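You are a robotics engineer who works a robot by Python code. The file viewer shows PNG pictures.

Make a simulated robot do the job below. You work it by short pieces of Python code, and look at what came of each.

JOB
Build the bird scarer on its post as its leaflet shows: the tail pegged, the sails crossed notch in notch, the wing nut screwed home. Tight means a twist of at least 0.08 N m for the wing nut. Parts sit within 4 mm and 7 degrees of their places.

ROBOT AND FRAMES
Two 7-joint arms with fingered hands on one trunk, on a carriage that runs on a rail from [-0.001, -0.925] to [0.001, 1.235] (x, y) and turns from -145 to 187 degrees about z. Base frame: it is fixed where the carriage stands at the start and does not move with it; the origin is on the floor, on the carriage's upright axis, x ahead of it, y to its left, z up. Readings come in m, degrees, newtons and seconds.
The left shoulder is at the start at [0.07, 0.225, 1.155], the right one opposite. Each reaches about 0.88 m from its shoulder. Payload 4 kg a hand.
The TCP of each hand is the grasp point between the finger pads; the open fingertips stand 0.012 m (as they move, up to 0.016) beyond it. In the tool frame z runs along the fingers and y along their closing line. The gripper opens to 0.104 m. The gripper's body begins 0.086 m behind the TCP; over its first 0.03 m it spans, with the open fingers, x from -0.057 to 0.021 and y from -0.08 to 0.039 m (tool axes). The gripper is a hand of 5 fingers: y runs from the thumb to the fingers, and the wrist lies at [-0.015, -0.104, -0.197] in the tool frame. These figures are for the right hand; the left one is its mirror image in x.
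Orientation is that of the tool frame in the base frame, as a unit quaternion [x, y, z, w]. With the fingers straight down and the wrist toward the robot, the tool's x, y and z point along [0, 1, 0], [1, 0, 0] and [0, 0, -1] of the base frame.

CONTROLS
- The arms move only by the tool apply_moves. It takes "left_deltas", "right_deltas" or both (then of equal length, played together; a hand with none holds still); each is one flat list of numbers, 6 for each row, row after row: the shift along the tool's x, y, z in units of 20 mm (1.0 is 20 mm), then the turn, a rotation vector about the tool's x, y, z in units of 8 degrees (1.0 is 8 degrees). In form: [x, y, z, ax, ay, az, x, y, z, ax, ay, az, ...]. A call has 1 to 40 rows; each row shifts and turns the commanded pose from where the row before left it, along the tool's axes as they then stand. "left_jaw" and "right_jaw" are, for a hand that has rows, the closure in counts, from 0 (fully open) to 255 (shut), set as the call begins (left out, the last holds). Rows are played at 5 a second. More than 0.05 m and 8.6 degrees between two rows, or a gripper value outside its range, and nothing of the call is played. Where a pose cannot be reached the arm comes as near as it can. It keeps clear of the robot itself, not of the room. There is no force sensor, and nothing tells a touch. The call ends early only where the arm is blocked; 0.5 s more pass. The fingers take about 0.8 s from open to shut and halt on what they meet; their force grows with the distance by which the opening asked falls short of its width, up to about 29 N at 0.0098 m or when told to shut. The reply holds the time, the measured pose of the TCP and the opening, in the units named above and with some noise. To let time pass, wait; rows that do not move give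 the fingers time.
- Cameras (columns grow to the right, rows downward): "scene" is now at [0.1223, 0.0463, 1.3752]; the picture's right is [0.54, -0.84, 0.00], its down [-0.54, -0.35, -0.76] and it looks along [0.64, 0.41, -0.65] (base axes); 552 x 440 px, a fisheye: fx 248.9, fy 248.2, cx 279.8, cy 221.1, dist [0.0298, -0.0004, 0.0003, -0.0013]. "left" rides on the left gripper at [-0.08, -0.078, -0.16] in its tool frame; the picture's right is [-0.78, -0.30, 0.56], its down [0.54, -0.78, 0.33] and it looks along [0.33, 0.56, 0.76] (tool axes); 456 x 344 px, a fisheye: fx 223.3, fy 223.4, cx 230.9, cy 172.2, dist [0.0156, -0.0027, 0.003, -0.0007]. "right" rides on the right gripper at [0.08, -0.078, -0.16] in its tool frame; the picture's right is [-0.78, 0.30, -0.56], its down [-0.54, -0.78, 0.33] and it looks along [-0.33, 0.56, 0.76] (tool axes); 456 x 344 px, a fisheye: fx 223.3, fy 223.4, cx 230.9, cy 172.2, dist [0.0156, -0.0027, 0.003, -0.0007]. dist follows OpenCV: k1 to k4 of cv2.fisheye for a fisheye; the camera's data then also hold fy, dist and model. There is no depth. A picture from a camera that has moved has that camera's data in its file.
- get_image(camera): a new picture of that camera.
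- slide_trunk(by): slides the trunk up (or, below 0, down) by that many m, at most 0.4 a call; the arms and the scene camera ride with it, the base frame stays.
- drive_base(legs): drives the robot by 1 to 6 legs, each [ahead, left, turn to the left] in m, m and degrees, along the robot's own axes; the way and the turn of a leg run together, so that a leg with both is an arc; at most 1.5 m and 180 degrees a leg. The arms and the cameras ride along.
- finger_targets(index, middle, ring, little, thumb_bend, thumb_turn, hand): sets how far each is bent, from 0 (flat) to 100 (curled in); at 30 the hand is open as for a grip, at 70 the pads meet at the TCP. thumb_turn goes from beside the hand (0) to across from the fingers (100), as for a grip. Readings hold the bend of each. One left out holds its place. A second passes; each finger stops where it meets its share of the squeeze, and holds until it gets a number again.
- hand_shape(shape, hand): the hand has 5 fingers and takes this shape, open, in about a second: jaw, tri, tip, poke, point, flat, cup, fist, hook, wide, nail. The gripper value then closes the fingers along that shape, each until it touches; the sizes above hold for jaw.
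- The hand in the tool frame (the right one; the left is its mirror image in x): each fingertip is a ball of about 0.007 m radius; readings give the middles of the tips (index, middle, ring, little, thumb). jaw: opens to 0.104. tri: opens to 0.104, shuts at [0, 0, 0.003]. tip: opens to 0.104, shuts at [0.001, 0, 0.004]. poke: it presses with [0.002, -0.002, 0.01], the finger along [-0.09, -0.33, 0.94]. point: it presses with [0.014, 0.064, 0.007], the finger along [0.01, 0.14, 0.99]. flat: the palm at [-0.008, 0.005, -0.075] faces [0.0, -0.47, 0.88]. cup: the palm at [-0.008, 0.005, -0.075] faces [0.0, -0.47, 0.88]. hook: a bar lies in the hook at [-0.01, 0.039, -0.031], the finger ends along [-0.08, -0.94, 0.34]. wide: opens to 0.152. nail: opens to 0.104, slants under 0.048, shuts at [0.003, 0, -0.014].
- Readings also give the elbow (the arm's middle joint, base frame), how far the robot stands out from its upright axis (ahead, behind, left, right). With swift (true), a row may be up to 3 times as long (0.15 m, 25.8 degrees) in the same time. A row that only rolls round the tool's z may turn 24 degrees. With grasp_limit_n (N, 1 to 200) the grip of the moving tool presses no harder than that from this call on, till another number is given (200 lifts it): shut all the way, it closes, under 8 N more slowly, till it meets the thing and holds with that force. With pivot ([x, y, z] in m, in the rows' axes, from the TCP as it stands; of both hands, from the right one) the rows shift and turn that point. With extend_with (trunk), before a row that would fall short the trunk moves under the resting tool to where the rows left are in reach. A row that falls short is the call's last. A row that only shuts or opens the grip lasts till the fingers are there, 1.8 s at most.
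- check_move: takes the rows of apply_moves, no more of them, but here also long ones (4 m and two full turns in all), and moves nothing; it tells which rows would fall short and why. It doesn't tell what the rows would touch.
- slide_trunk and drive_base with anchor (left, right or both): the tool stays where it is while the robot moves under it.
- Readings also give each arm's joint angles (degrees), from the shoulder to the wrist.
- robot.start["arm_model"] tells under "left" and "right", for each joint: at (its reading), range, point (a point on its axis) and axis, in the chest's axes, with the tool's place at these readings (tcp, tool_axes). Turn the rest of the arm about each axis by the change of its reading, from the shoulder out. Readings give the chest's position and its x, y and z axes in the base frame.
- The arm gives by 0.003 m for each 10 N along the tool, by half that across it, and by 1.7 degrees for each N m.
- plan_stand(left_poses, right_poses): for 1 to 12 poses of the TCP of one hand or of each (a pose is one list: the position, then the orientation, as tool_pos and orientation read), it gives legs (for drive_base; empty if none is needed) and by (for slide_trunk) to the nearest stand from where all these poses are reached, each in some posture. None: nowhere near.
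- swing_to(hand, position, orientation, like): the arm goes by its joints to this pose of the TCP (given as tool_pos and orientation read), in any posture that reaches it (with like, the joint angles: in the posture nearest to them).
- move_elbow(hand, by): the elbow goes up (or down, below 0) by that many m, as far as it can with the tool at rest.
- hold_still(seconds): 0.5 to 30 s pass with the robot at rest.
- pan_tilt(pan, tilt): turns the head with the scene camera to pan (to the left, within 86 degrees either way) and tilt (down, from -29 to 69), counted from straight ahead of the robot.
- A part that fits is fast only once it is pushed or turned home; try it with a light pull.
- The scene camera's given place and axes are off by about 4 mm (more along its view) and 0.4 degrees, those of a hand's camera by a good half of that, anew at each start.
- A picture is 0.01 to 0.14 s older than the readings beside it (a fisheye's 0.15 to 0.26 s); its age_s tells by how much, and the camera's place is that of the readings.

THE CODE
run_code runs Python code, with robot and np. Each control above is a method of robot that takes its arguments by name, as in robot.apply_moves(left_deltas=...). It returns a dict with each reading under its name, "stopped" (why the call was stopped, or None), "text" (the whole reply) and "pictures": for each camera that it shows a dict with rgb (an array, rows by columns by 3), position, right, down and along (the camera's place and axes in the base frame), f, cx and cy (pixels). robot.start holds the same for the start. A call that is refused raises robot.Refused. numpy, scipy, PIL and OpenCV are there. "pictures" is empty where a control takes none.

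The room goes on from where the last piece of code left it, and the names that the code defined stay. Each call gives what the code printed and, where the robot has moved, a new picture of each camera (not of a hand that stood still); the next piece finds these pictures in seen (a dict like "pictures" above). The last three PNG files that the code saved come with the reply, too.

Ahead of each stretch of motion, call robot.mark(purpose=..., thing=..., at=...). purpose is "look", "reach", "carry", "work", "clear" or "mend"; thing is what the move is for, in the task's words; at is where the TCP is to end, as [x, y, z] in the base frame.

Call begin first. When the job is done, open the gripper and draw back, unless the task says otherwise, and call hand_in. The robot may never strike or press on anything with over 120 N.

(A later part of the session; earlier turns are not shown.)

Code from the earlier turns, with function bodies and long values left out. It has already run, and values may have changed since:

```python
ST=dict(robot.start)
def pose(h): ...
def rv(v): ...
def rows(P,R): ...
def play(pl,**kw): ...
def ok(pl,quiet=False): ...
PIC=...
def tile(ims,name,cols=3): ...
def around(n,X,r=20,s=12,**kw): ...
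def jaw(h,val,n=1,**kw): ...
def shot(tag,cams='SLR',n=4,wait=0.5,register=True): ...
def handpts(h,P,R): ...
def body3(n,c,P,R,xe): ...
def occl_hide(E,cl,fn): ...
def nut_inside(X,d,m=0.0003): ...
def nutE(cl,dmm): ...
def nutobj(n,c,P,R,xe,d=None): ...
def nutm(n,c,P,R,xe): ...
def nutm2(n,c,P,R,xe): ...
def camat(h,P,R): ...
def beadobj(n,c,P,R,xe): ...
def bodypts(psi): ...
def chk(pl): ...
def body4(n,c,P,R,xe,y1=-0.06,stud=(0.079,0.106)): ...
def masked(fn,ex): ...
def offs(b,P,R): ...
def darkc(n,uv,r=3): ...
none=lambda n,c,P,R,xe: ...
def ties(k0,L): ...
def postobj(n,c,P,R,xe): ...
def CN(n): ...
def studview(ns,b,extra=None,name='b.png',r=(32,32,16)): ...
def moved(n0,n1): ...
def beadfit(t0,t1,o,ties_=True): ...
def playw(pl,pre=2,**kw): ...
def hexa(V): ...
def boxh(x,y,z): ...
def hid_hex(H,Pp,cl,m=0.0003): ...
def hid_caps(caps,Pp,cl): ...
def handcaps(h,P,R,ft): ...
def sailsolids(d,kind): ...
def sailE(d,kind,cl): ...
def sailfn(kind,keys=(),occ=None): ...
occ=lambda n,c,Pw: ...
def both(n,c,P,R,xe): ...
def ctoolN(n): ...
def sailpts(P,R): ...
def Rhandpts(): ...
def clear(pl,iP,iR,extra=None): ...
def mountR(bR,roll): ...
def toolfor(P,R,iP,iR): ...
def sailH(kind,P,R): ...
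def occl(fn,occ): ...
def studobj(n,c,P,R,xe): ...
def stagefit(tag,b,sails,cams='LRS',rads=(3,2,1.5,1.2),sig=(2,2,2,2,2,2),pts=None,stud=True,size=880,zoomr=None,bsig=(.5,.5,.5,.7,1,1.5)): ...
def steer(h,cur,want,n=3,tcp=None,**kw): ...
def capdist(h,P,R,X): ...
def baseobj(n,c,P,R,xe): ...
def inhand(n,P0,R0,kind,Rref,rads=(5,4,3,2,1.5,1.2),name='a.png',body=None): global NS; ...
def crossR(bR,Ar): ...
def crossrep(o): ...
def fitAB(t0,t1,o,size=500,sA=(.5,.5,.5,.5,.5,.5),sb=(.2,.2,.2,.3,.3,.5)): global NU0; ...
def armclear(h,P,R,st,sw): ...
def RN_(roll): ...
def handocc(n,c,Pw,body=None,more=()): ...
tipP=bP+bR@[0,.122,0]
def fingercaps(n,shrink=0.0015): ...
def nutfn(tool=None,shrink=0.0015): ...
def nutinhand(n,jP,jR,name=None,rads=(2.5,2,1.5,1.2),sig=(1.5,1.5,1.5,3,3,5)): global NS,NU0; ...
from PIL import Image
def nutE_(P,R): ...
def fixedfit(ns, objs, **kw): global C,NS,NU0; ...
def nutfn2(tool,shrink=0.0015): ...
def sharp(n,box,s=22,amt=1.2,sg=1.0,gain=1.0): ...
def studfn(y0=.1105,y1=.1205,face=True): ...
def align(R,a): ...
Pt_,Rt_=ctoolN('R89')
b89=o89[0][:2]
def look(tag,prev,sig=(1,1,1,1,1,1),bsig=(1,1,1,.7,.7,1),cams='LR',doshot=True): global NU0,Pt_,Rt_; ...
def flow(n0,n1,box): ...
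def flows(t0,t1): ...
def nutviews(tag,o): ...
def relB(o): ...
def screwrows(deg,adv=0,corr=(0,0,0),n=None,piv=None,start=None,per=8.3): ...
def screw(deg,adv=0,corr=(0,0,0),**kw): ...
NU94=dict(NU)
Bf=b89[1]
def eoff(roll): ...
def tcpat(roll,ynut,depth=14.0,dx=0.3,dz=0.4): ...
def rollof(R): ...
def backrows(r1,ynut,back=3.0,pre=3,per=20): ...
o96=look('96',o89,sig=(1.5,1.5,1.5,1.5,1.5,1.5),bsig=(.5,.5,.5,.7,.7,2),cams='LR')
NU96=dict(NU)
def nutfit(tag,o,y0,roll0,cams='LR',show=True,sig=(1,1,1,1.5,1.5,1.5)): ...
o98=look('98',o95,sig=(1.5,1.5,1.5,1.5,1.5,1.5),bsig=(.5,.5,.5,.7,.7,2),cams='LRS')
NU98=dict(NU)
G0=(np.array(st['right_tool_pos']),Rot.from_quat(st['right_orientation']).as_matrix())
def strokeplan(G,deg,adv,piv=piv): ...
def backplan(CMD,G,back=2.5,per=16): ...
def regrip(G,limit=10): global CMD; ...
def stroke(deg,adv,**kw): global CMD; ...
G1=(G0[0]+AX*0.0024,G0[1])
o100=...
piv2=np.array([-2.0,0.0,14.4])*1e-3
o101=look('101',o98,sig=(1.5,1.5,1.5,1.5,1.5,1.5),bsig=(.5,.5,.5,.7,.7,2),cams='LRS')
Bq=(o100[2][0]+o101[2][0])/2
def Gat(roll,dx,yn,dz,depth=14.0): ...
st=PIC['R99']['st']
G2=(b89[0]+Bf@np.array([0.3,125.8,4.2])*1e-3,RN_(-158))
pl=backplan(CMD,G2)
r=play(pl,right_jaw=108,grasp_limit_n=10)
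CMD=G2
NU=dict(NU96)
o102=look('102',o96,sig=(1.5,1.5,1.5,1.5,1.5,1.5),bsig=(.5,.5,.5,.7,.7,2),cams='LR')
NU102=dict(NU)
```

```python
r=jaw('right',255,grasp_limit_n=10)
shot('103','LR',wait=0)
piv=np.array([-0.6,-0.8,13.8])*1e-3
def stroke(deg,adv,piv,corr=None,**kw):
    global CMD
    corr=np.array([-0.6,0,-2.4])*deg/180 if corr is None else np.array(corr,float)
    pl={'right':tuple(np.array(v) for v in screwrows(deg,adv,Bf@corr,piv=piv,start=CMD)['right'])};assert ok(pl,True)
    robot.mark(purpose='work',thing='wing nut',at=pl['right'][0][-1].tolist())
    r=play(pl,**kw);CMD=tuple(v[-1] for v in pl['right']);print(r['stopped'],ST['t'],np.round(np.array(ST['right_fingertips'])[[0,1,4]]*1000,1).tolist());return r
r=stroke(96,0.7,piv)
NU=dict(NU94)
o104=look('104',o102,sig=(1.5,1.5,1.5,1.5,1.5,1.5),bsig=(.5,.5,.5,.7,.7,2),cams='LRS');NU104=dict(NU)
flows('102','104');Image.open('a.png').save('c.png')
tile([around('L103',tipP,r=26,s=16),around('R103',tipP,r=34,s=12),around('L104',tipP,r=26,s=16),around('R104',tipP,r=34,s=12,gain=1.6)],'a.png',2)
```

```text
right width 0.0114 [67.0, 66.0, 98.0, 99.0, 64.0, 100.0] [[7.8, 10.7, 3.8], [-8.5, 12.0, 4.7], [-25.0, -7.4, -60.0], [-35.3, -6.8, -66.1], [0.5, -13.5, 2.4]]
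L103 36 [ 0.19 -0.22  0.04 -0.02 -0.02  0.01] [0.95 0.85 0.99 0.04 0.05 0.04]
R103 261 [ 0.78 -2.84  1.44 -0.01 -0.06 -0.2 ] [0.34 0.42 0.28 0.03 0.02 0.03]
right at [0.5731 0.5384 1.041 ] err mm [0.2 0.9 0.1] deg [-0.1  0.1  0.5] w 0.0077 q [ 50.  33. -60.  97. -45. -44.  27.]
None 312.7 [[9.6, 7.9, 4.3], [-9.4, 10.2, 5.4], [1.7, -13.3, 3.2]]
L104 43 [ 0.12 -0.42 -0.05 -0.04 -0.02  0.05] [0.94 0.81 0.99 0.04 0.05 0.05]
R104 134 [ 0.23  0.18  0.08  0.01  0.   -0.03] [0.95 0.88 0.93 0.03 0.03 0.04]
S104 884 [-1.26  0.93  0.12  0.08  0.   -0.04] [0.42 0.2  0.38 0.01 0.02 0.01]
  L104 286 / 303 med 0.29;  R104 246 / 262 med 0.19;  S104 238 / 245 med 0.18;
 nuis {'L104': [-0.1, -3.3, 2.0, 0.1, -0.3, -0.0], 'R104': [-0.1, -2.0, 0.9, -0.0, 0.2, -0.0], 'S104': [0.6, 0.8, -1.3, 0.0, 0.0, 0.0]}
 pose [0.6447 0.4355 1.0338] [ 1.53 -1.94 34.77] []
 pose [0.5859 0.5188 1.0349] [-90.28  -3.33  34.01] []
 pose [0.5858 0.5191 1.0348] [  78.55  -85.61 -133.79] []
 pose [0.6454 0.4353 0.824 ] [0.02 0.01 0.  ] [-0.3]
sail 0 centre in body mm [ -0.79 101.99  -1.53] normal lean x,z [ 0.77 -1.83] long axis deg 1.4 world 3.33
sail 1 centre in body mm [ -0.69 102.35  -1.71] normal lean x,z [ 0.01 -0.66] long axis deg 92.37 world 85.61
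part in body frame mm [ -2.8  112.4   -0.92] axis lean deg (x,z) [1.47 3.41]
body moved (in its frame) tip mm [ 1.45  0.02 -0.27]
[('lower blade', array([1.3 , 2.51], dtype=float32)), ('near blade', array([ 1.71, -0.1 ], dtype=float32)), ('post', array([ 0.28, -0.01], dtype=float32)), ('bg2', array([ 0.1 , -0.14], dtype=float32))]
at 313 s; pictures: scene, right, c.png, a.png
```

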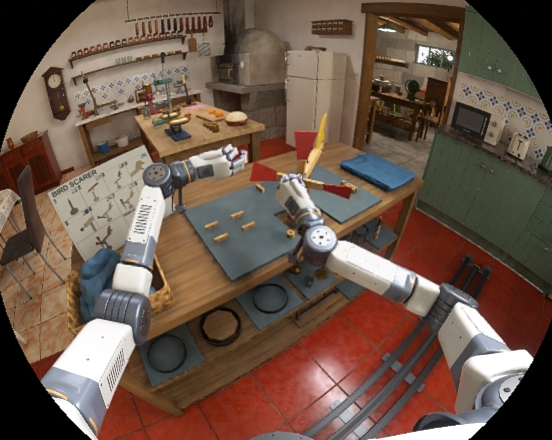

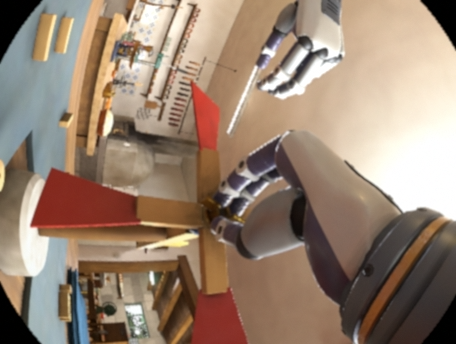

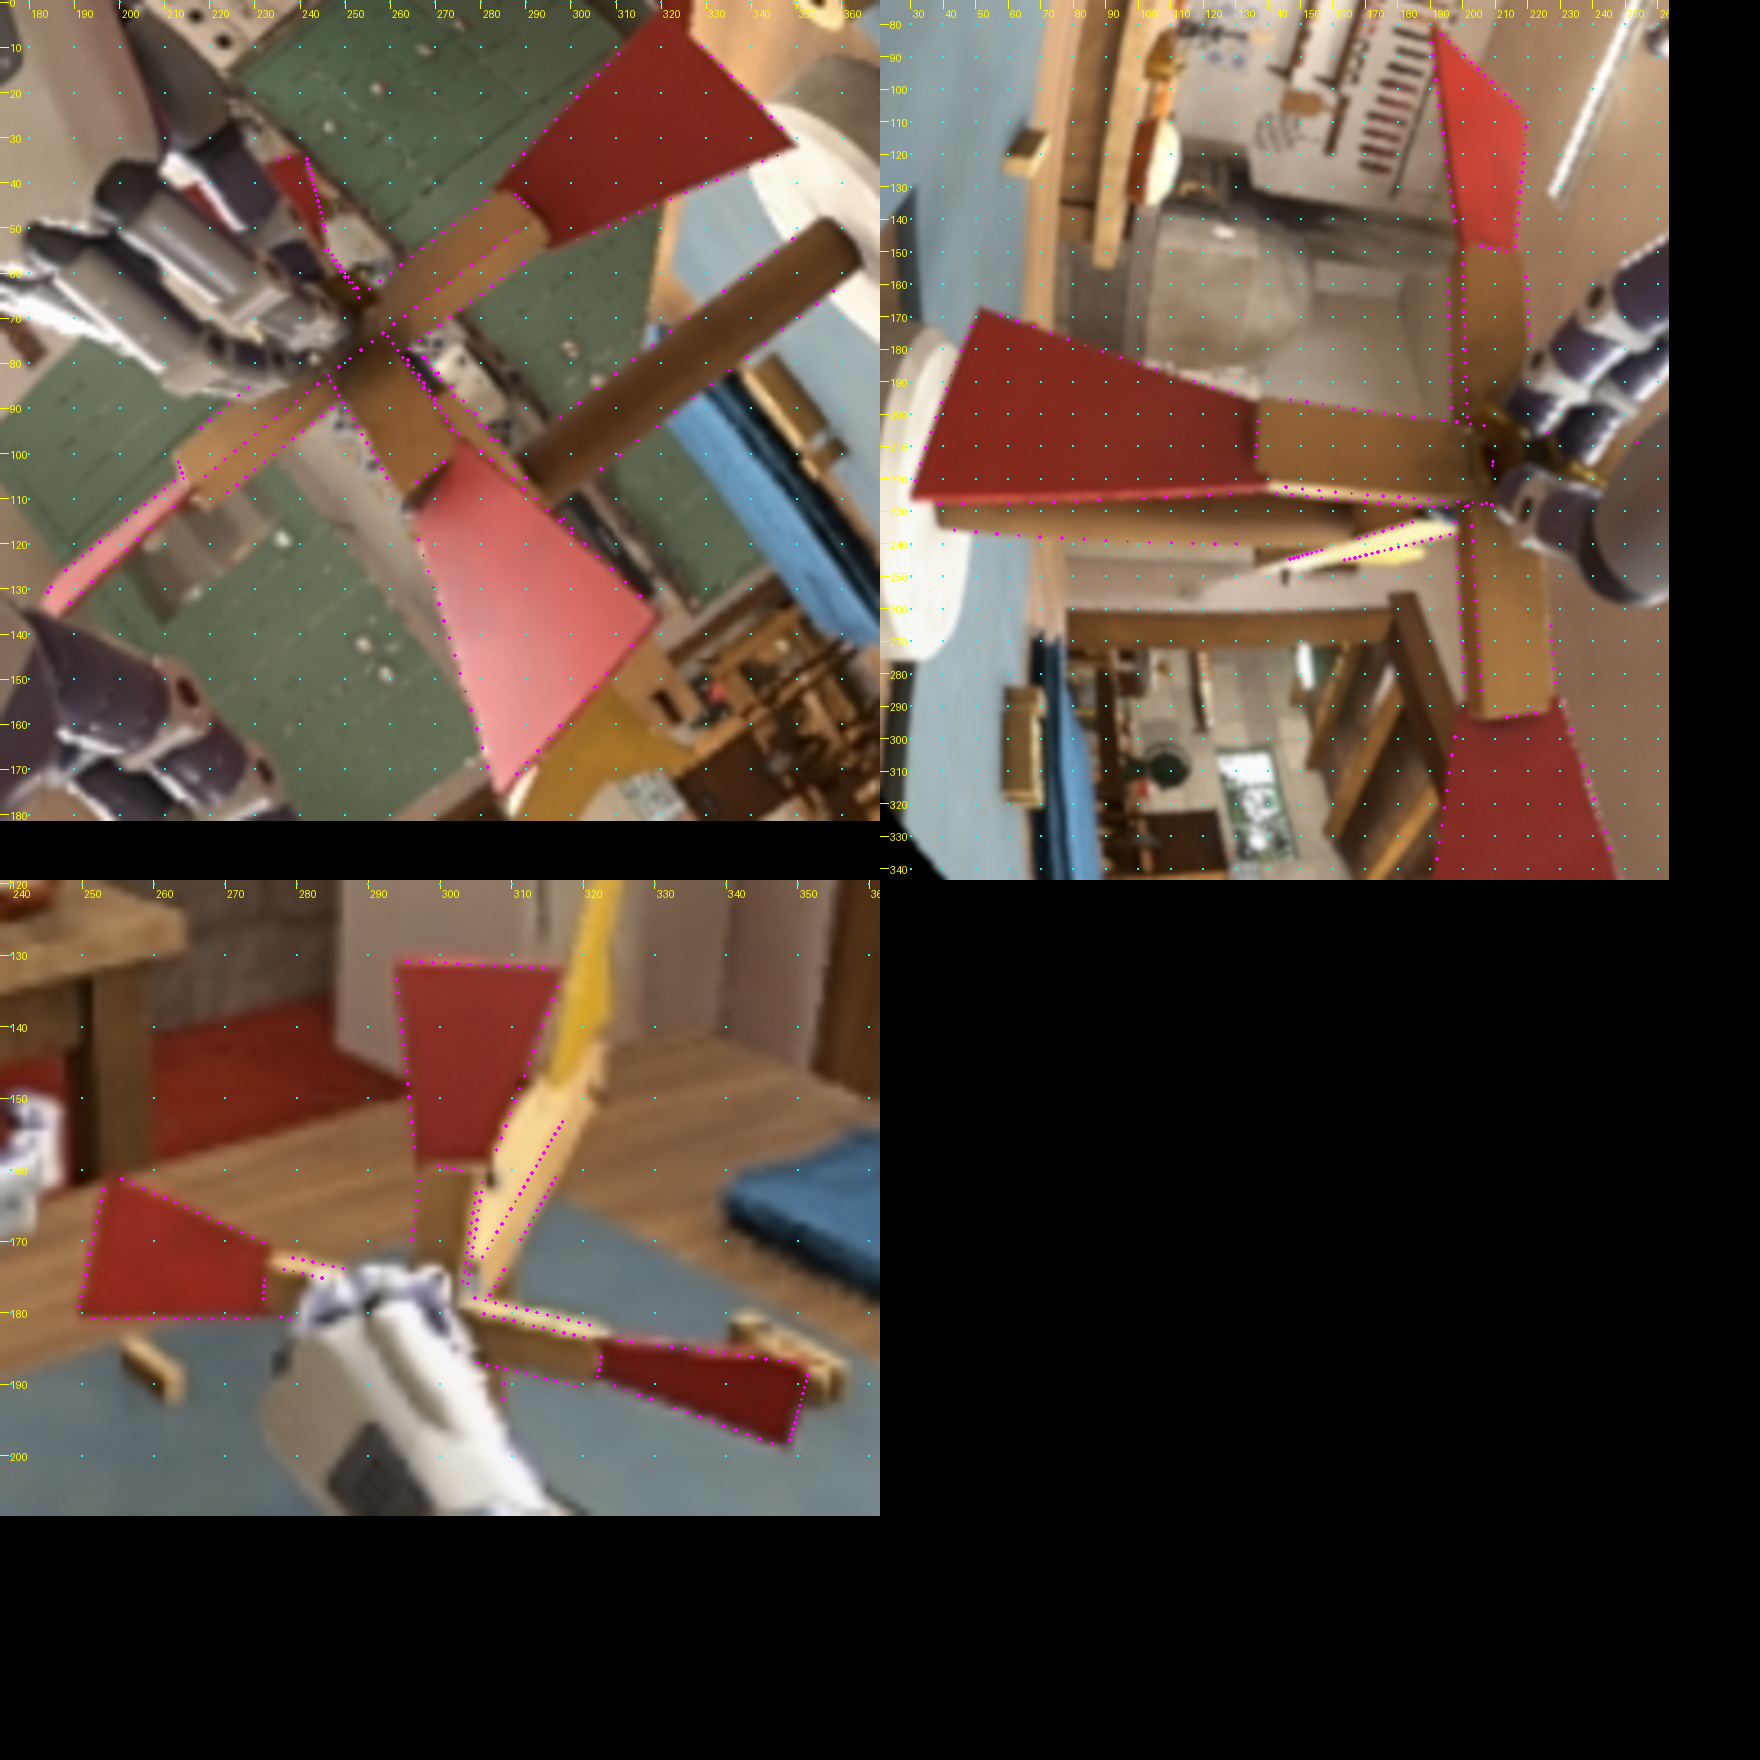

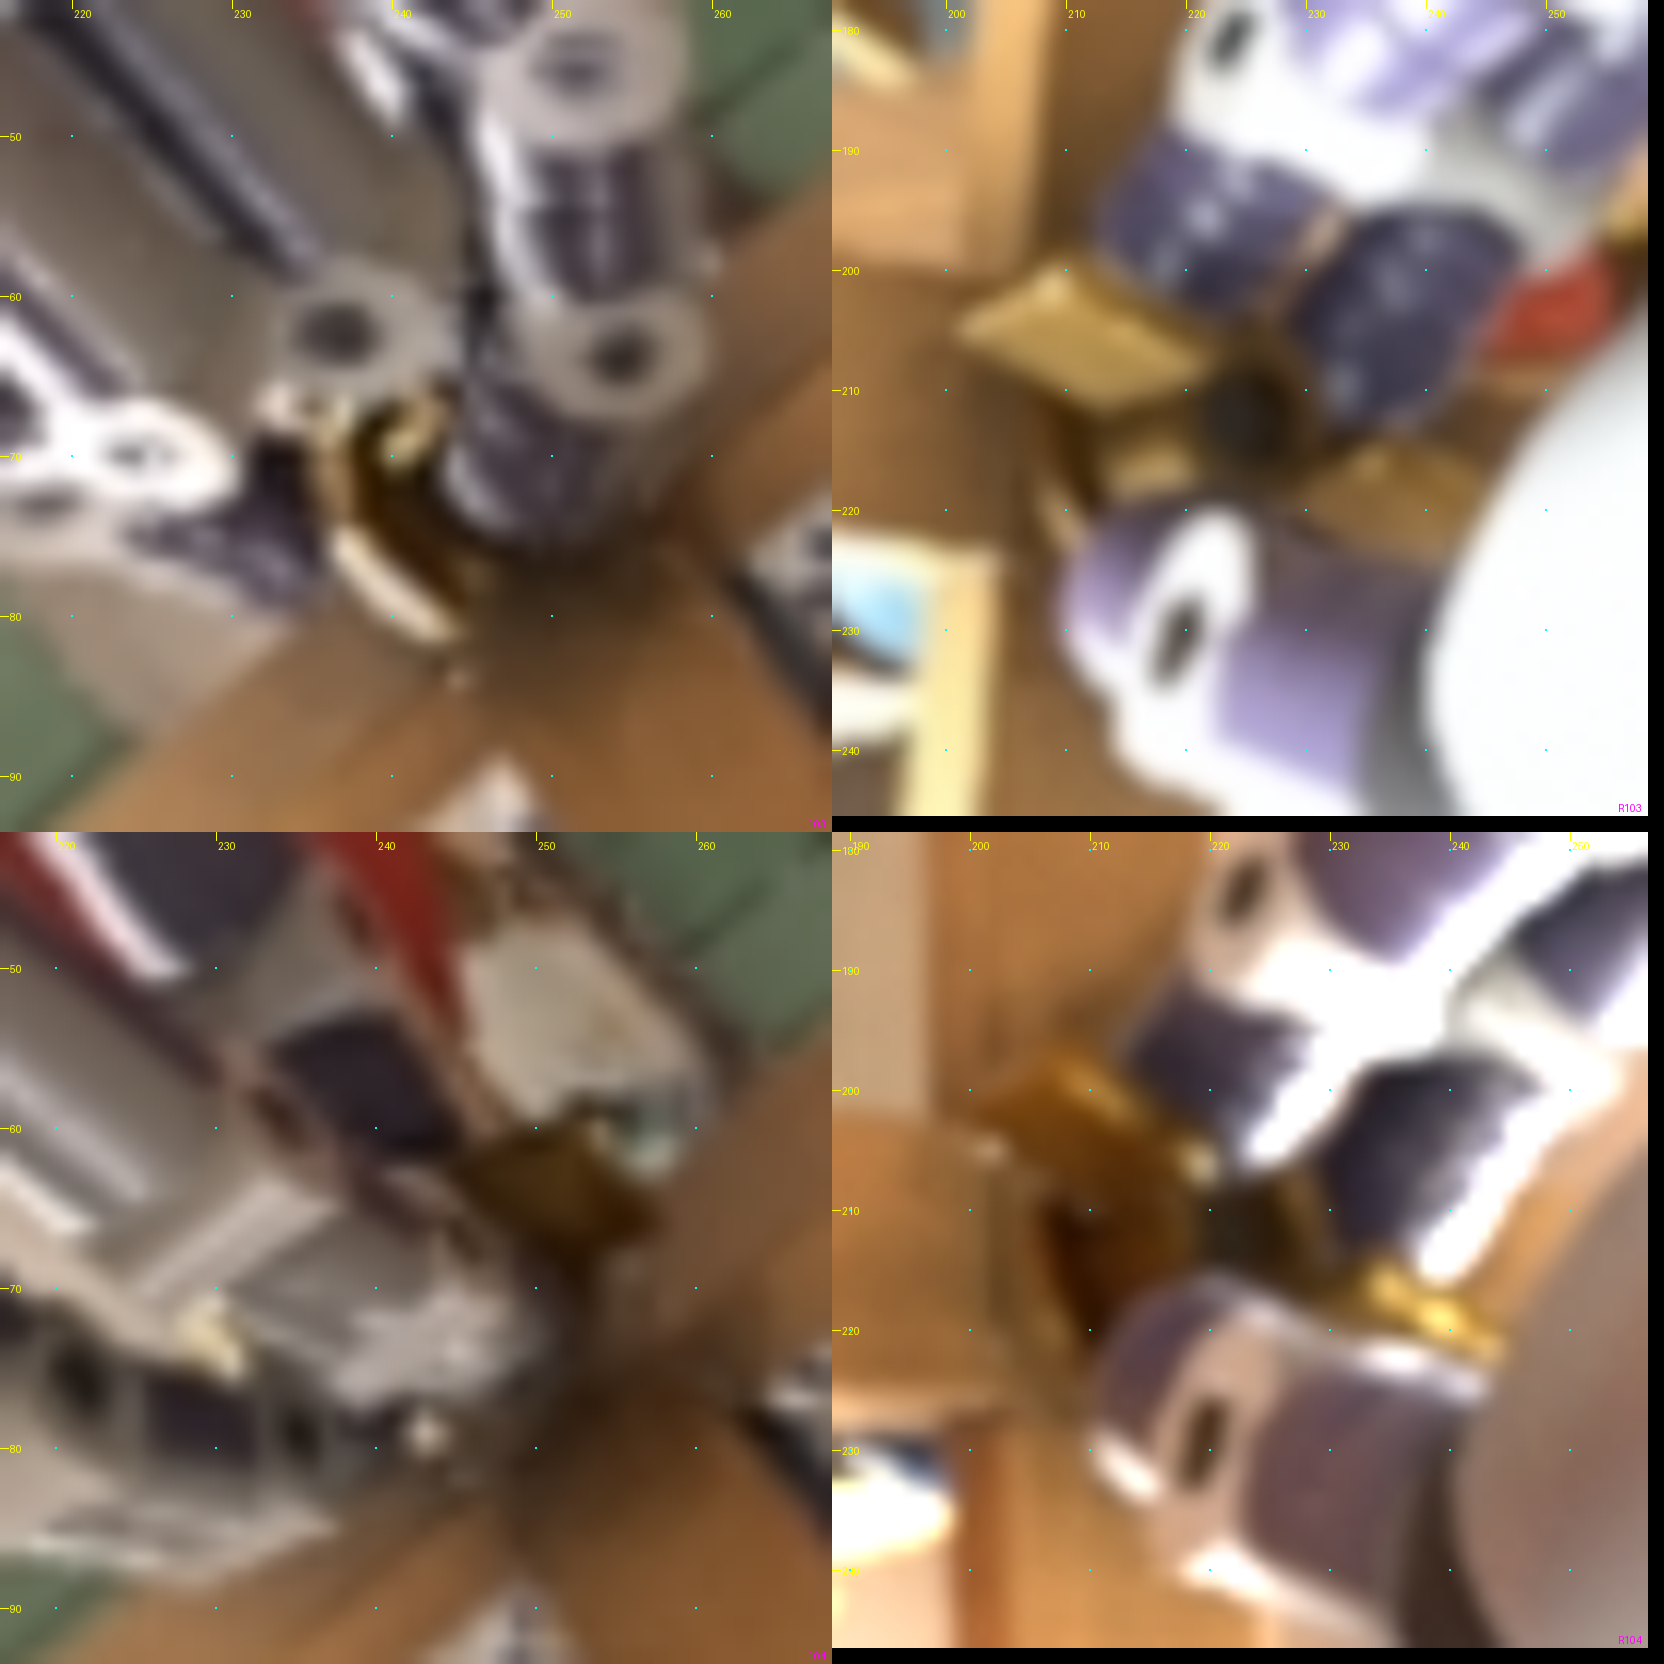

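```python
piv=np.array([0.5,-1.0,15.8])*1e-3
r=stroke(84,0.6,piv,corr=(-0.3,0,-0.3))
NU=dict(NU98)
o105=look('105',o104,sig=(1.5,1.5,1.5,1.5,1.5,1.5),bsig=(.5,.5,.5,.7,.7,2),cams='LRS');NU105=dict(NU)
flows('102','105');n105=nutfit('105',o105,8.3,22)
tile([around('L105',tipP,r=26,s=16),around('R105',tipP,r=34,s=12,gain=1.6)],'a.png',2)
```

```text
right at [0.5713 0.5351 1.0393] err mm [-0.5 -0.9 -1.1] deg [-0.6 -0.1 -0.1] w 0.0078 q [ 42.   4. -45.  69. -90. -78. 114.]
None 315.9 [[9.6, 7.9, 4.3], [-8.9, 8.7, 3.7], [-0.4, -12.7, 2.9]]
L105 26 [-0.23 -0.59 -0.28 -0.08 -0.05  0.05] [0.98 0.86 0.99 0.05 0.05 0.05]
R105 18 [ 0.32  0.3   0.11 -0.01  0.03 -0.02] [0.99 0.98 0.99 0.05 0.05 0.05]
S105 945 [-1.54  0.82  0.24  0.09  0.01 -0.06] [0.4  0.19 0.33 0.01 0.02 0.01]
  L105 274 / 284 med 0.23;  R105 229 / 250 med 0.26;  S105 253 / 263 med 0.17;
 nuis {'L105': [-0.8, -3.6, 2.4, -0.1, -0.1, 0.1], 'R105': [1.2, -1.7, 1.6, 0.1, 0.1, -0.1], 'S105': [1.1, 0.2, -0.2, -0.0, -0.0, 0.0]}
 pose [0.6445 0.4353 1.0336] [ 1.8  -1.   34.14] []
 pose [0.5875 0.5191 1.0362] [-89.82  -3.32  33.14] []
 pose [0.5877 0.5195 1.0359] [  67.13  -85.22 -123.28] []
 pose [0.6457 0.4355 0.824 ] [-0.    0.02 -0.  ] [-0.1]
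sail 0 centre in body mm [ -0.05 101.39  -0.63] normal lean x,z [ 0.99 -1.64] long axis deg 2.35 world 3.32
sail 1 centre in body mm [  0.26 101.6   -0.89] normal lean x,z [0.24 0.05] long axis deg 93.42 world 85.22
part in body frame mm [ -0.57 111.15  -2.44] axis lean deg (x,z) [-4.9   2.72]
body moved (in its frame) tip mm [ 1.07 -0.05  0.39]
[('lower blade', array([0.89, 3.55], dtype=float32)), ('near blade', array([1.31, 1.63], dtype=float32)), ('post', array([0.62, 0.36], dtype=float32)), ('bg2', array([ 0.19, -0.1 ], dtype=float32))]
  L105 82 / 100 med 0.31;  R105 54 / 82 med 0.39;
 nuis {'L105': [-0.0, 0.0, 0.0, -0.0, 0.0, -0.0], 'R105': [-0.0, -0.0, -0.0, 0.0, -0.0, -0.0]}
 pose [0.5808 0.5259 1.0371] [-93.91 -25.66  32.16] []
nut from B centre [-2.02  9.2   0.96] lean [ 3.6 -5.4] wing roll 25.6 | in tool [ 0.6 -2.  14.5] [-6.6 -3.   3.8]
at 316 s; pictures: scene, right, b.png, a.png
```

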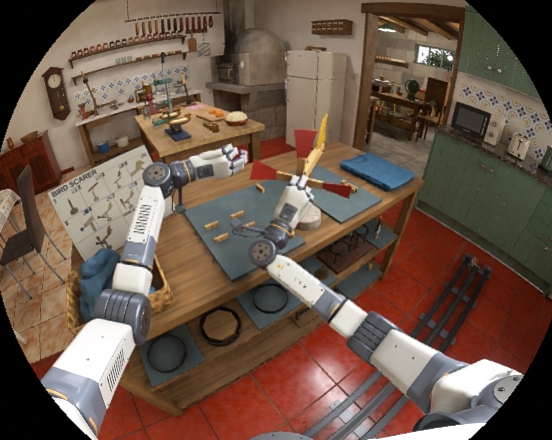

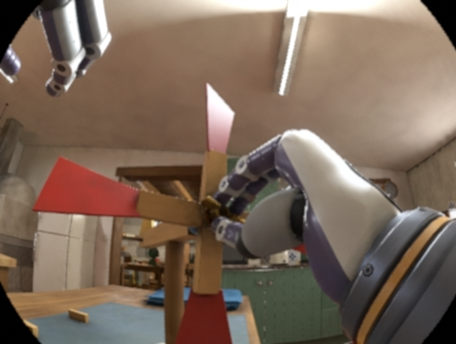

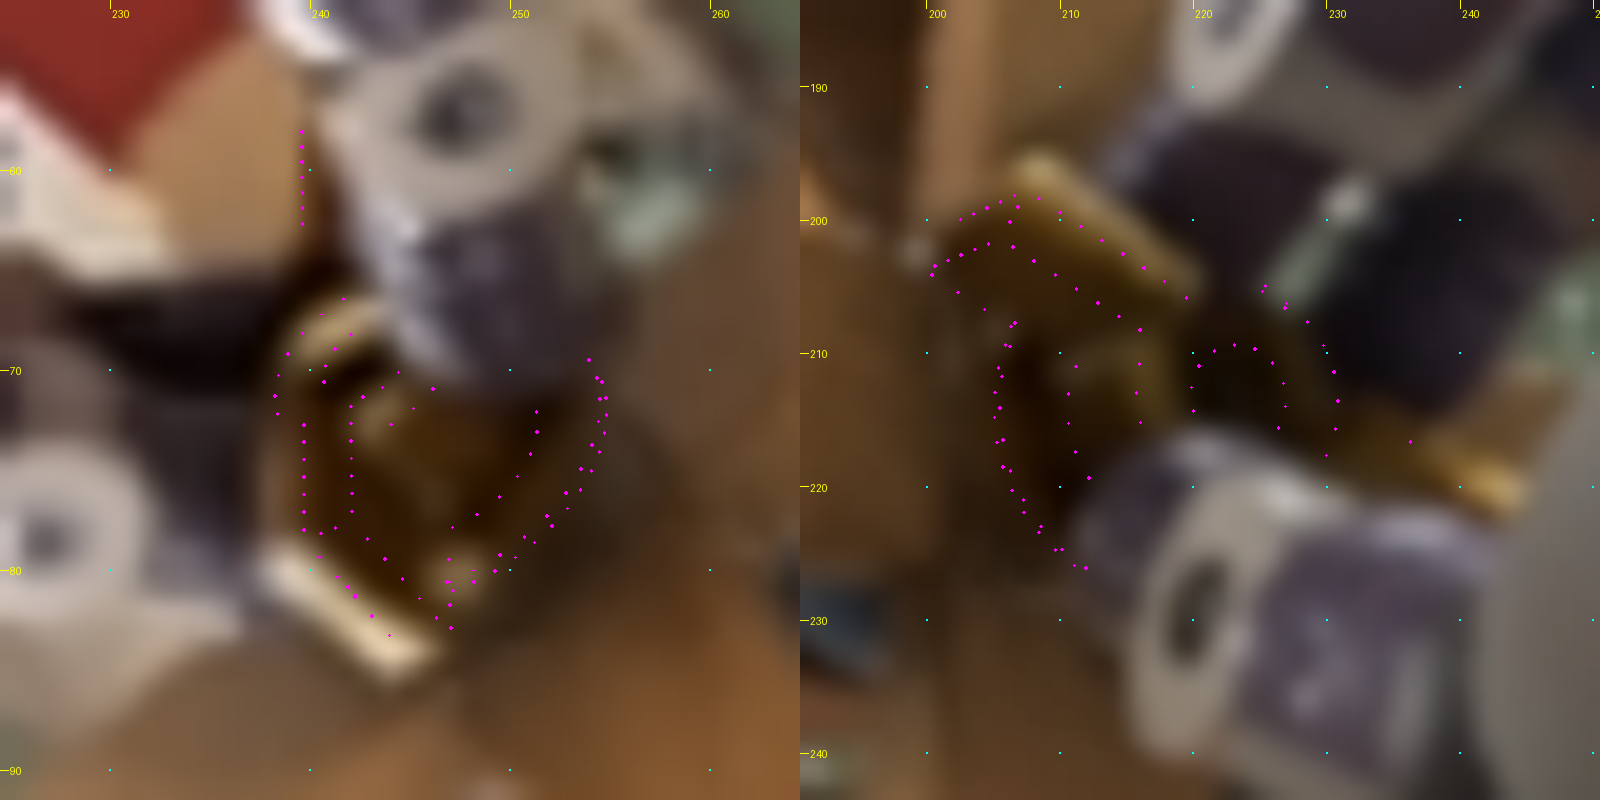

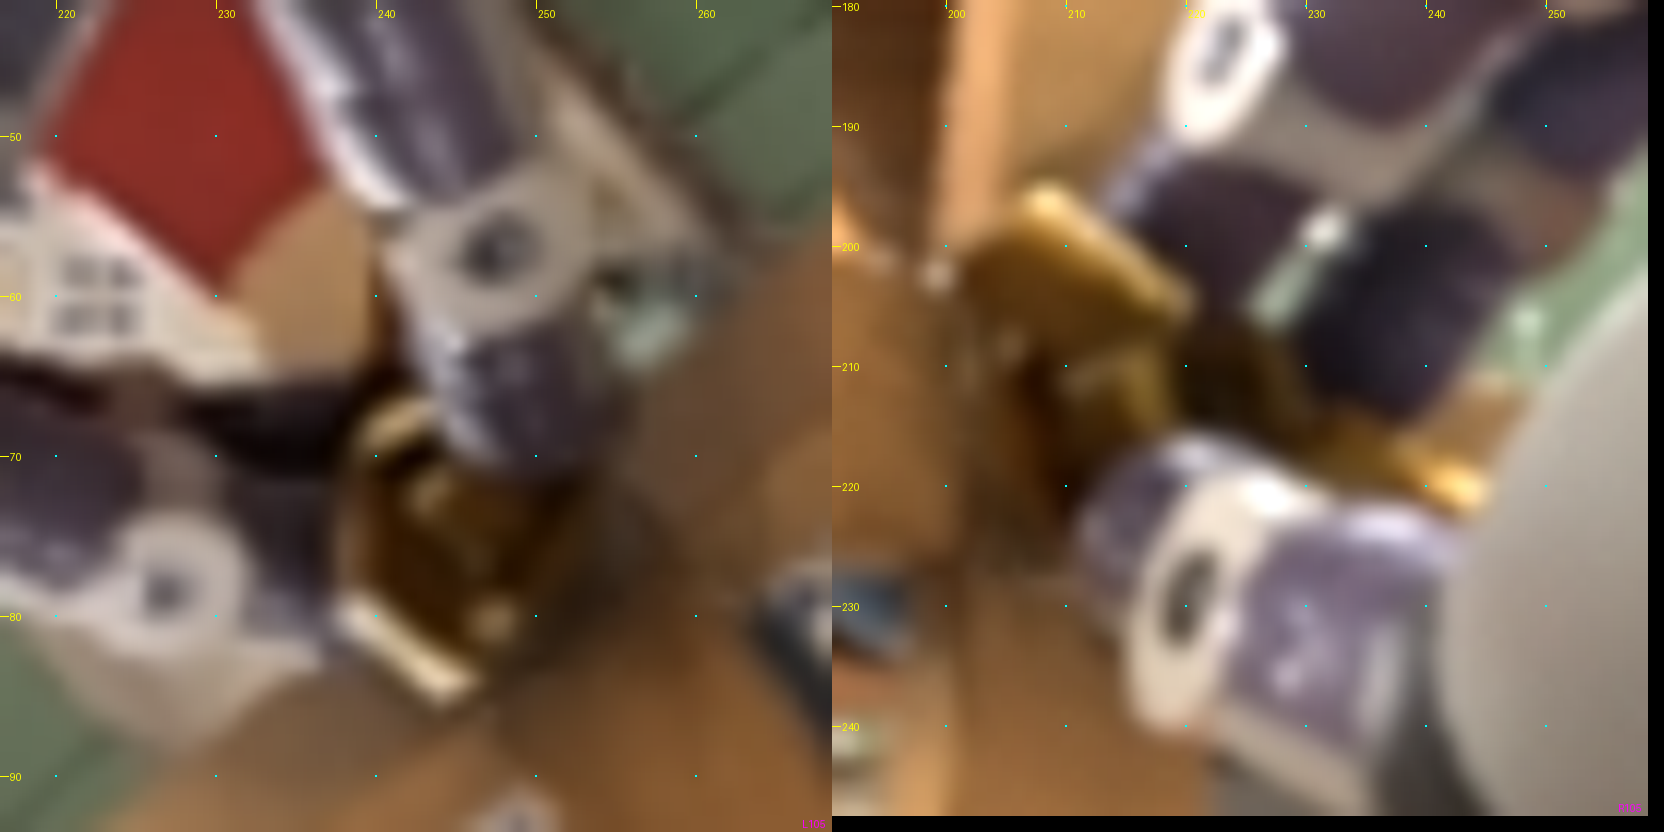

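```python
d=Bf.T@(o105[2][0]-o102[2][0])*1000;print(d)
G3=(b89[0]+Bf@np.array([0.3+2.0,125.8-1.2,4.2])*1e-3,RN_(-154))
pl=backplan(CMD,G3);assert ok(pl,True)
robot.mark(purpose='reach',thing='wing nut',at=G3[0].tolist())
r=play(pl,right_jaw=108,grasp_limit_n=10);CMD=G3;print(r['stopped'])
NU=dict(NU102)
o106=look('106',o102,sig=(1.5,1.5,1.5,1.5,1.5,1.5),bsig=(.5,.5,.5,.7,.7,2),cams='LR');NU106=dict(NU)
n106=nutfit('106',o106,8.3,-154)
print('axis pt in tool',Rt_.T@(o106[2][0]+o106[0][1]@[0,.0083,.0007]-Pt_)*1000)
flows('102','106')
tile([around('L106',tipP,r=26,s=16),around('R106',tipP,r=34,s=12),around('L102',tipP,r=26,s=16),around('R102',tipP,r=34,s=12)],'a.png',2)
```

```text
[ 2.4194 -1.5779 -0.6667]
right at [0.576  0.5354 1.0406] err mm [ 1.9 -2.3 -0.8] deg [-0.3  0.2 -0. ] w 0.0603 q [ 91.  28. -93.  91.  36. -72. -68.]
None
L106 35 [-0.38 -1.42 -0.48 -0.06 -0.07  0.08] [0.98 0.91 0.99 0.04 0.05 0.05]
R106 381 [ 1.17 -2.33  1.64 -0.03 -0.06 -0.16] [0.38 0.35 0.29 0.03 0.02 0.02]
  L106 231 / 294 med 0.31;  R106 254 / 314 med 0.19;
 nuis {'L106': [-2.7, -1.4, -0.9, -0.2, -0.1, 0.2], 'R106': [-1.0, -0.1, 0.5, 0.0, -0.0, -0.2]}
 pose [0.6448 0.4356 1.0338] [ 1.93 -2.92 34.81] []
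 pose [0.5865 0.5184 1.034 ] [-89.96  -4.27  33.69] []
 pose [0.5851 0.5205 1.0373] [  74.62  -81.47 -131.32] []
 pose [0.6449 0.4349 0.824 ] [ 0.02 -0.03 -0.  ] [-0.4]
sail 0 centre in body mm [ -0.56 101.24  -3.16] normal lean x,z [ 1.12 -1.94] long axis deg 1.39 world 4.27
sail 1 centre in body mm [ -0.3  103.87   0.03] normal lean x,z [1.46 0.26] long axis deg 95.36 world 81.47
part in body frame mm [ -1.66 108.21   3.45] axis lean deg (x,z) [ 2.3  -3.41]
body moved (in its frame) tip mm [1.39 0.08 0.61]
  L106 69 / 100 med 0.43;  R106 96 / 137 med 0.35;
 nuis {'L106': [-0.0, 0.0, -0.2, 0.0, -0.0, -0.0], 'R106': [0.0, 0.0, 0.2, -0.0, -0.0, 0.0]}
 pose [0.5805 0.5278 1.038 ] [  91.66   25.71 -146.25] []
nut from B centre [0.36 8.62 0.44] lean [ 1.7 -3.5] wing roll -154.3 | in tool [ 0.4 -1.3  9.9] [4.  1.2 0.1]
axis pt in tool [ 0.5897 -1.6777 10.2327]
[('lower blade', array([0.59, 4.94], dtype=float32)), ('near blade', array([-2.88,  0.83], dtype=float32)), ('post', array([-0.02, -0.03], dtype=float32)), ('bg2', array([-0.01, -0.06], dtype=float32))]
at 322 s; pictures: scene, right, b.png, a.png
```

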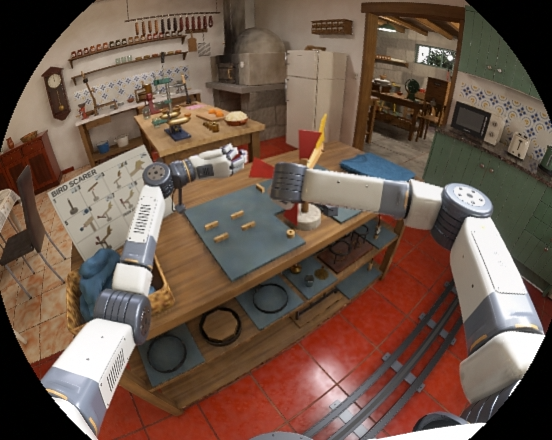

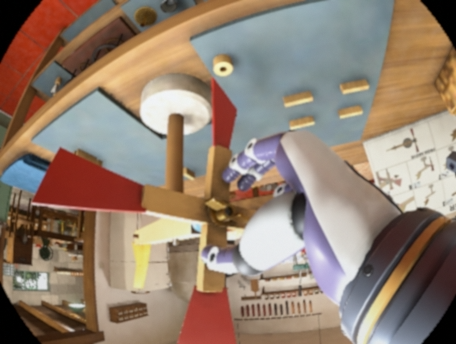

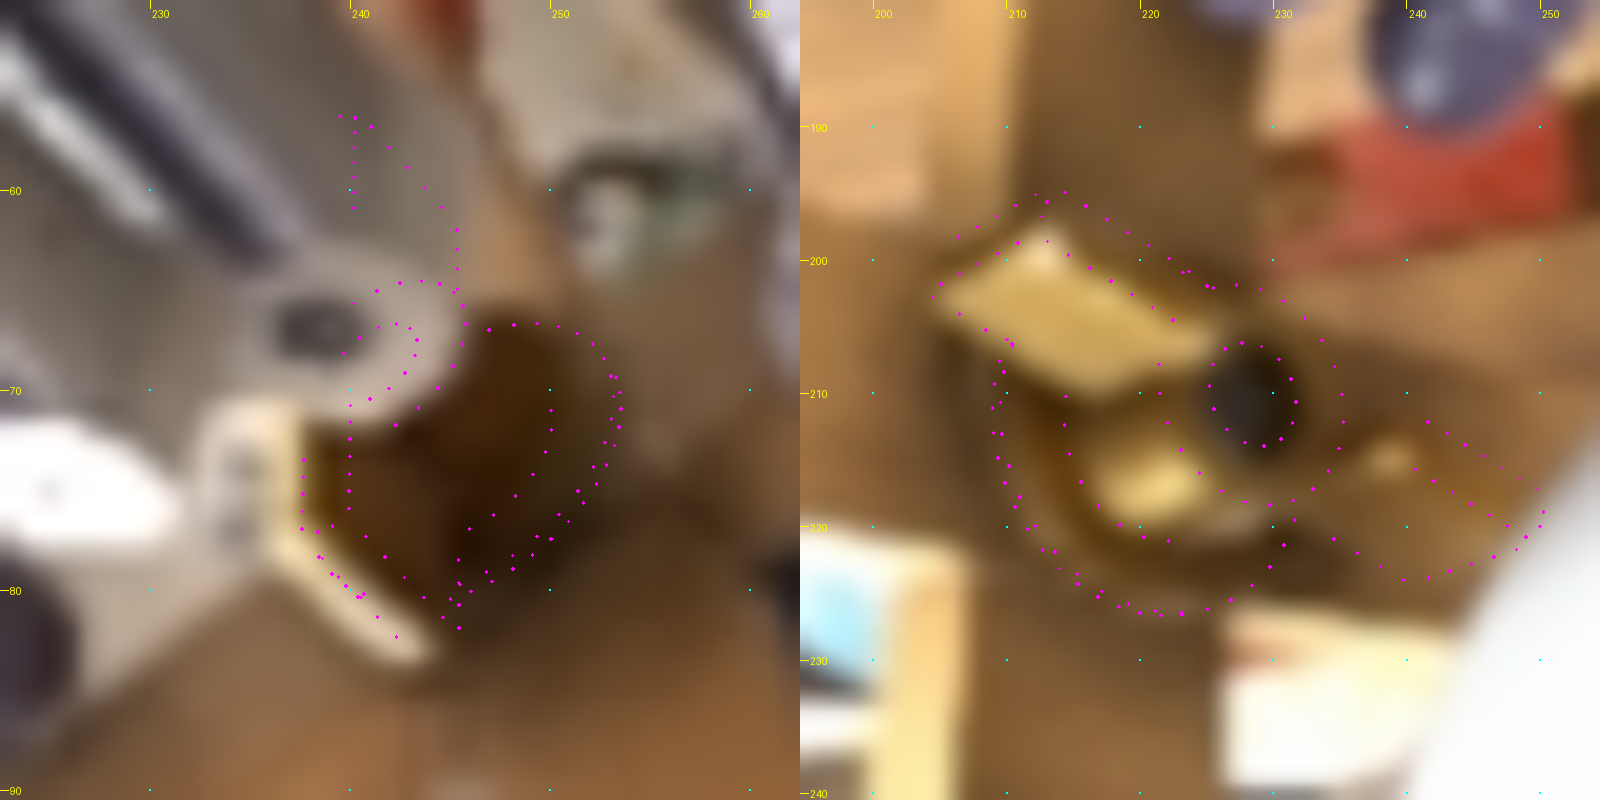

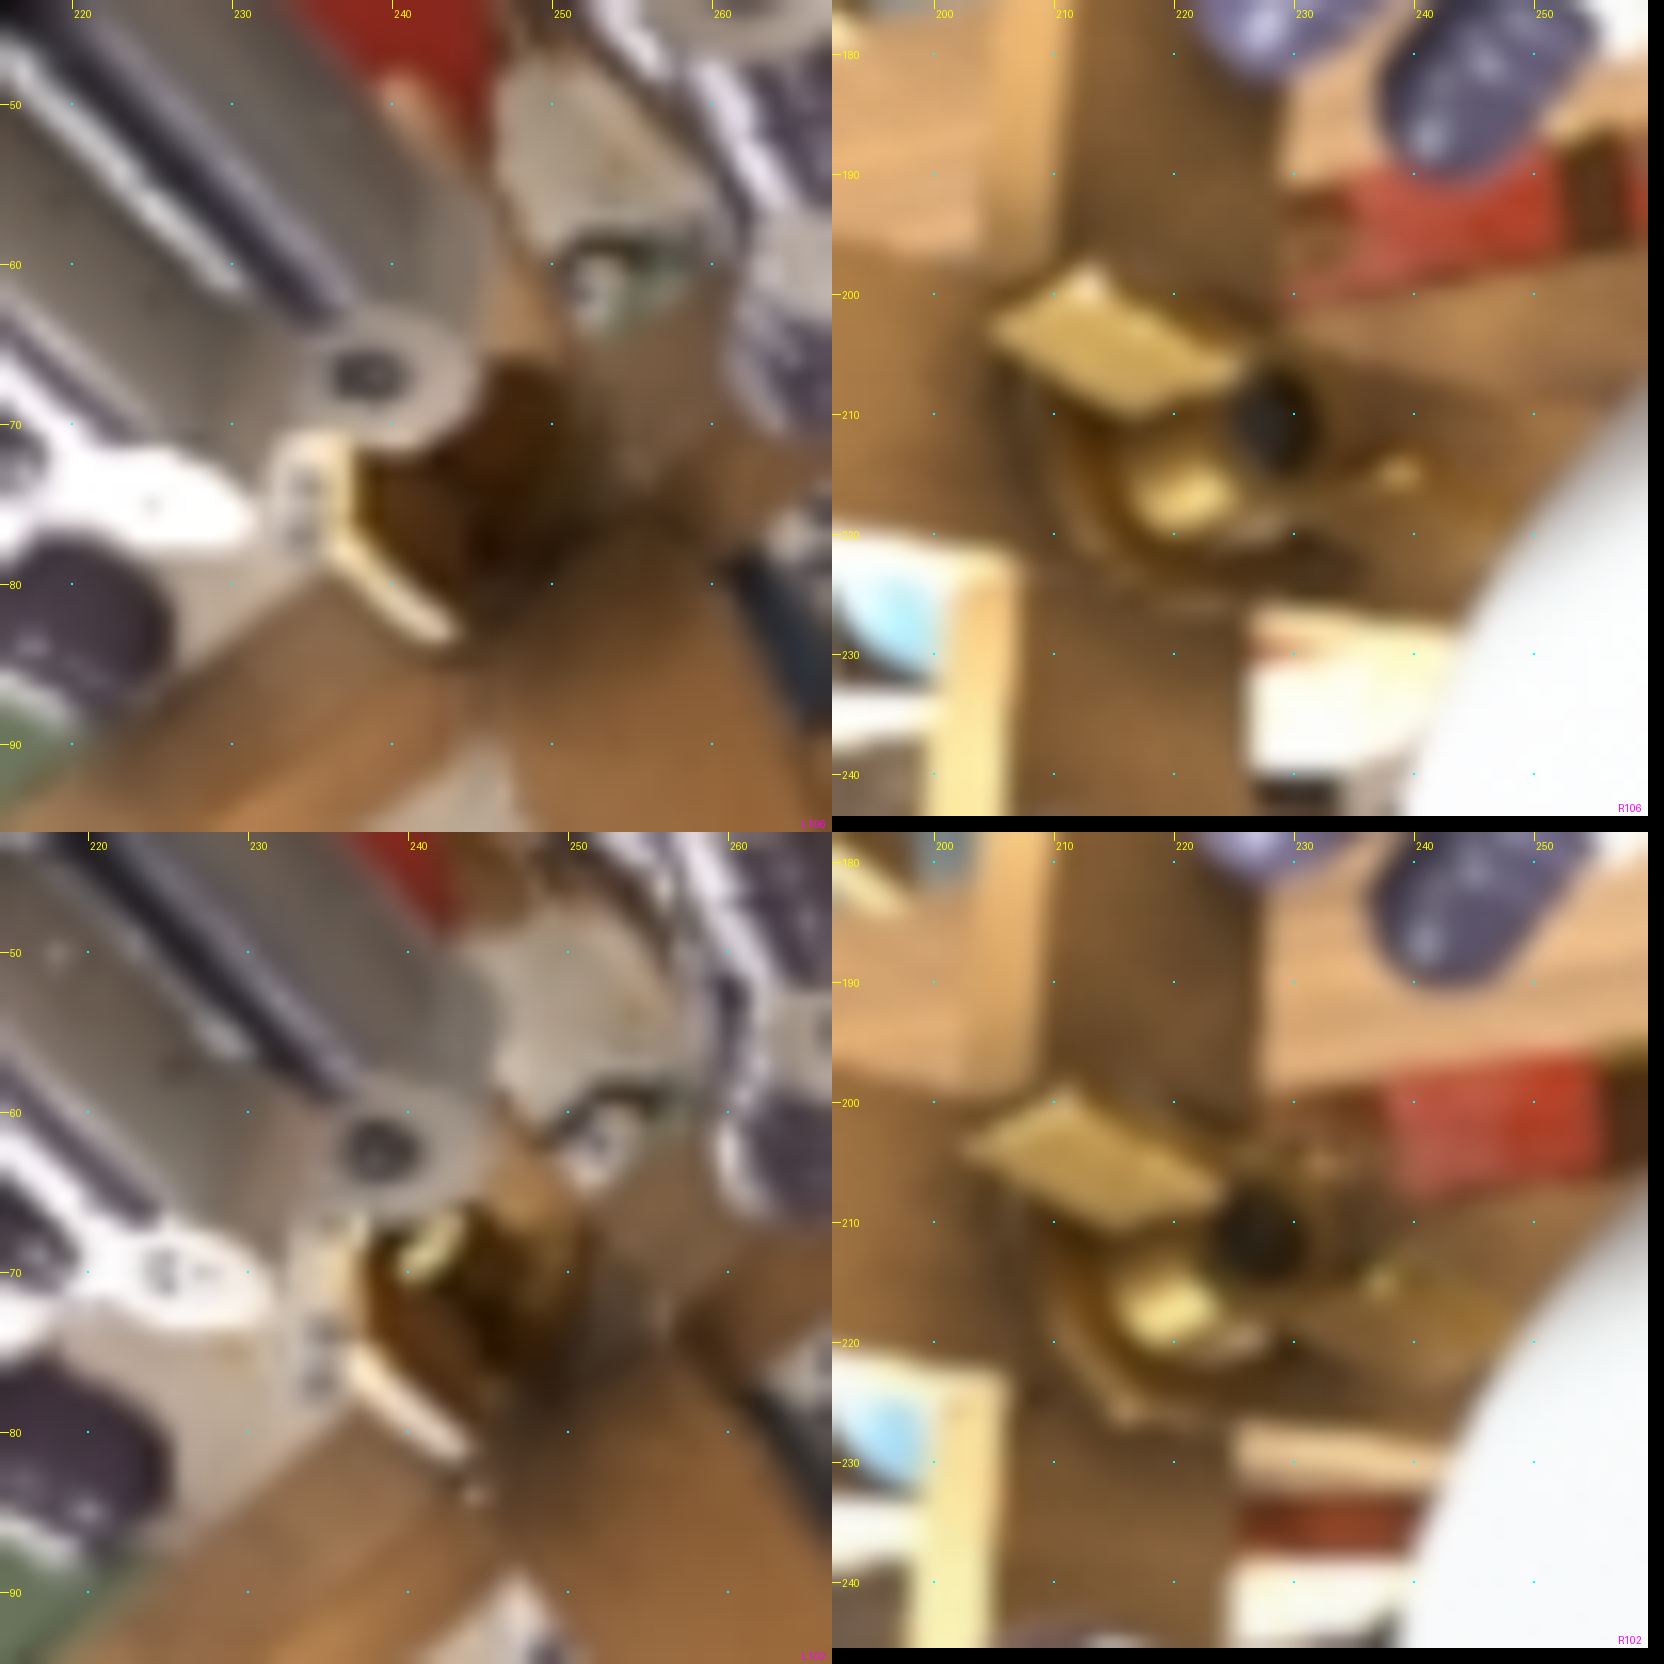

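```python
def spun(o,deg):
    Q=rv(-o[0][1][:,1]*deg);c=o[2][0]
    return [o[0],(c+Q@(o[1][0]-c),Q@o[1][1]),(c,Q@o[2][1])]
NU=dict(NU102)
o106=look('106',spun(o102,4),sig=(1.5,1.5,1.5,1.5,1.5,1.5),bsig=(.5,.5,.5,.7,.7,2),cams='LR',doshot=False);NU106=dict(NU)
crossrep(o106)
shot('107','LR',wait=0);flows('106','107');print(ST['t'])
NU=dict(NU106)
n106=nutfit('106',o106,8.0,-154)
```

```text
L106 280 / 305 med 0.29;  R106 301 / 318 med 0.19;
 nuis {'L106': [-2.7, -1.4, 2.9, 0.4, -0.1, 0.2], 'R106': [-0.7, -0.0, 0.3, -0.1, 0.0, -0.2]}
 pose [0.6448 0.4356 1.0336] [ 2.06 -2.76 34.77] []
 pose [0.5859 0.5189 1.0366] [-89.27  -7.82  35.14] []
 pose [0.5851 0.5204 1.0372] [  74.81  -81.26 -131.79] []
 pose [0.6451 0.4348 0.824 ] [ 0.04 -0.04 -0.  ] [-0.4]
sail 0 centre in body mm [ -0.64 102.05  -0.63] normal lean x,z [-0.43 -1.32] long axis deg 5.04 world 7.82
sail 1 centre in body mm [ -0.46 103.81  -0.1 ] normal lean x,z [1.7  0.14] long axis deg 95.74 world 81.26
part in body frame mm [ -1.97 108.28   3.49] axis lean deg (x,z) [ 2.3  -3.42]
body moved (in its frame) tip mm [1.46 0.08 0.7 ]
B in A frame mm [ 0.24 -0.55  1.74] cross angle -90.7 lean [ 2.25 -1.27]
L107 31 [-0.13 -0.82 -0.24 -0.07 -0.06  0.08] [0.98 0.94 0.99 0.04 0.05 0.05]
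R107 363 [ 1.09 -1.79  1.32 -0.01 -0.07 -0.19] [0.37 0.35 0.3  0.03 0.02 0.02]
[('lower blade', array([-0.01,  0.01], dtype=float32)), ('near blade', array([ 0.02, -0.01], dtype=float32)), ('post', array([-0.,  0.], dtype=float32)), ('bg2', array([0.  , 0.01], dtype=float32))]
321.7
  L106 73 / 112 med 0.4;  R106 88 / 137 med 0.39;
 nuis {'L106': [-0.0, -0.0, -0.2, 0.0, -0.0, -0.0], 'R106': [0.0, 0.0, 0.1, -0.0, -0.0, 0.0]}
 pose [0.5813 0.5274 1.0367] [  85.71   23.42 -145.71] []
nut from B centre [ 0.88  7.85 -0.8 ] lean [-1.   1.9] wing roll -156.5 | in tool [ 0.3  0.3 10.8] [-2.2  0.8 -2.3]
at 322 s; pictures: a.png, b.png
```

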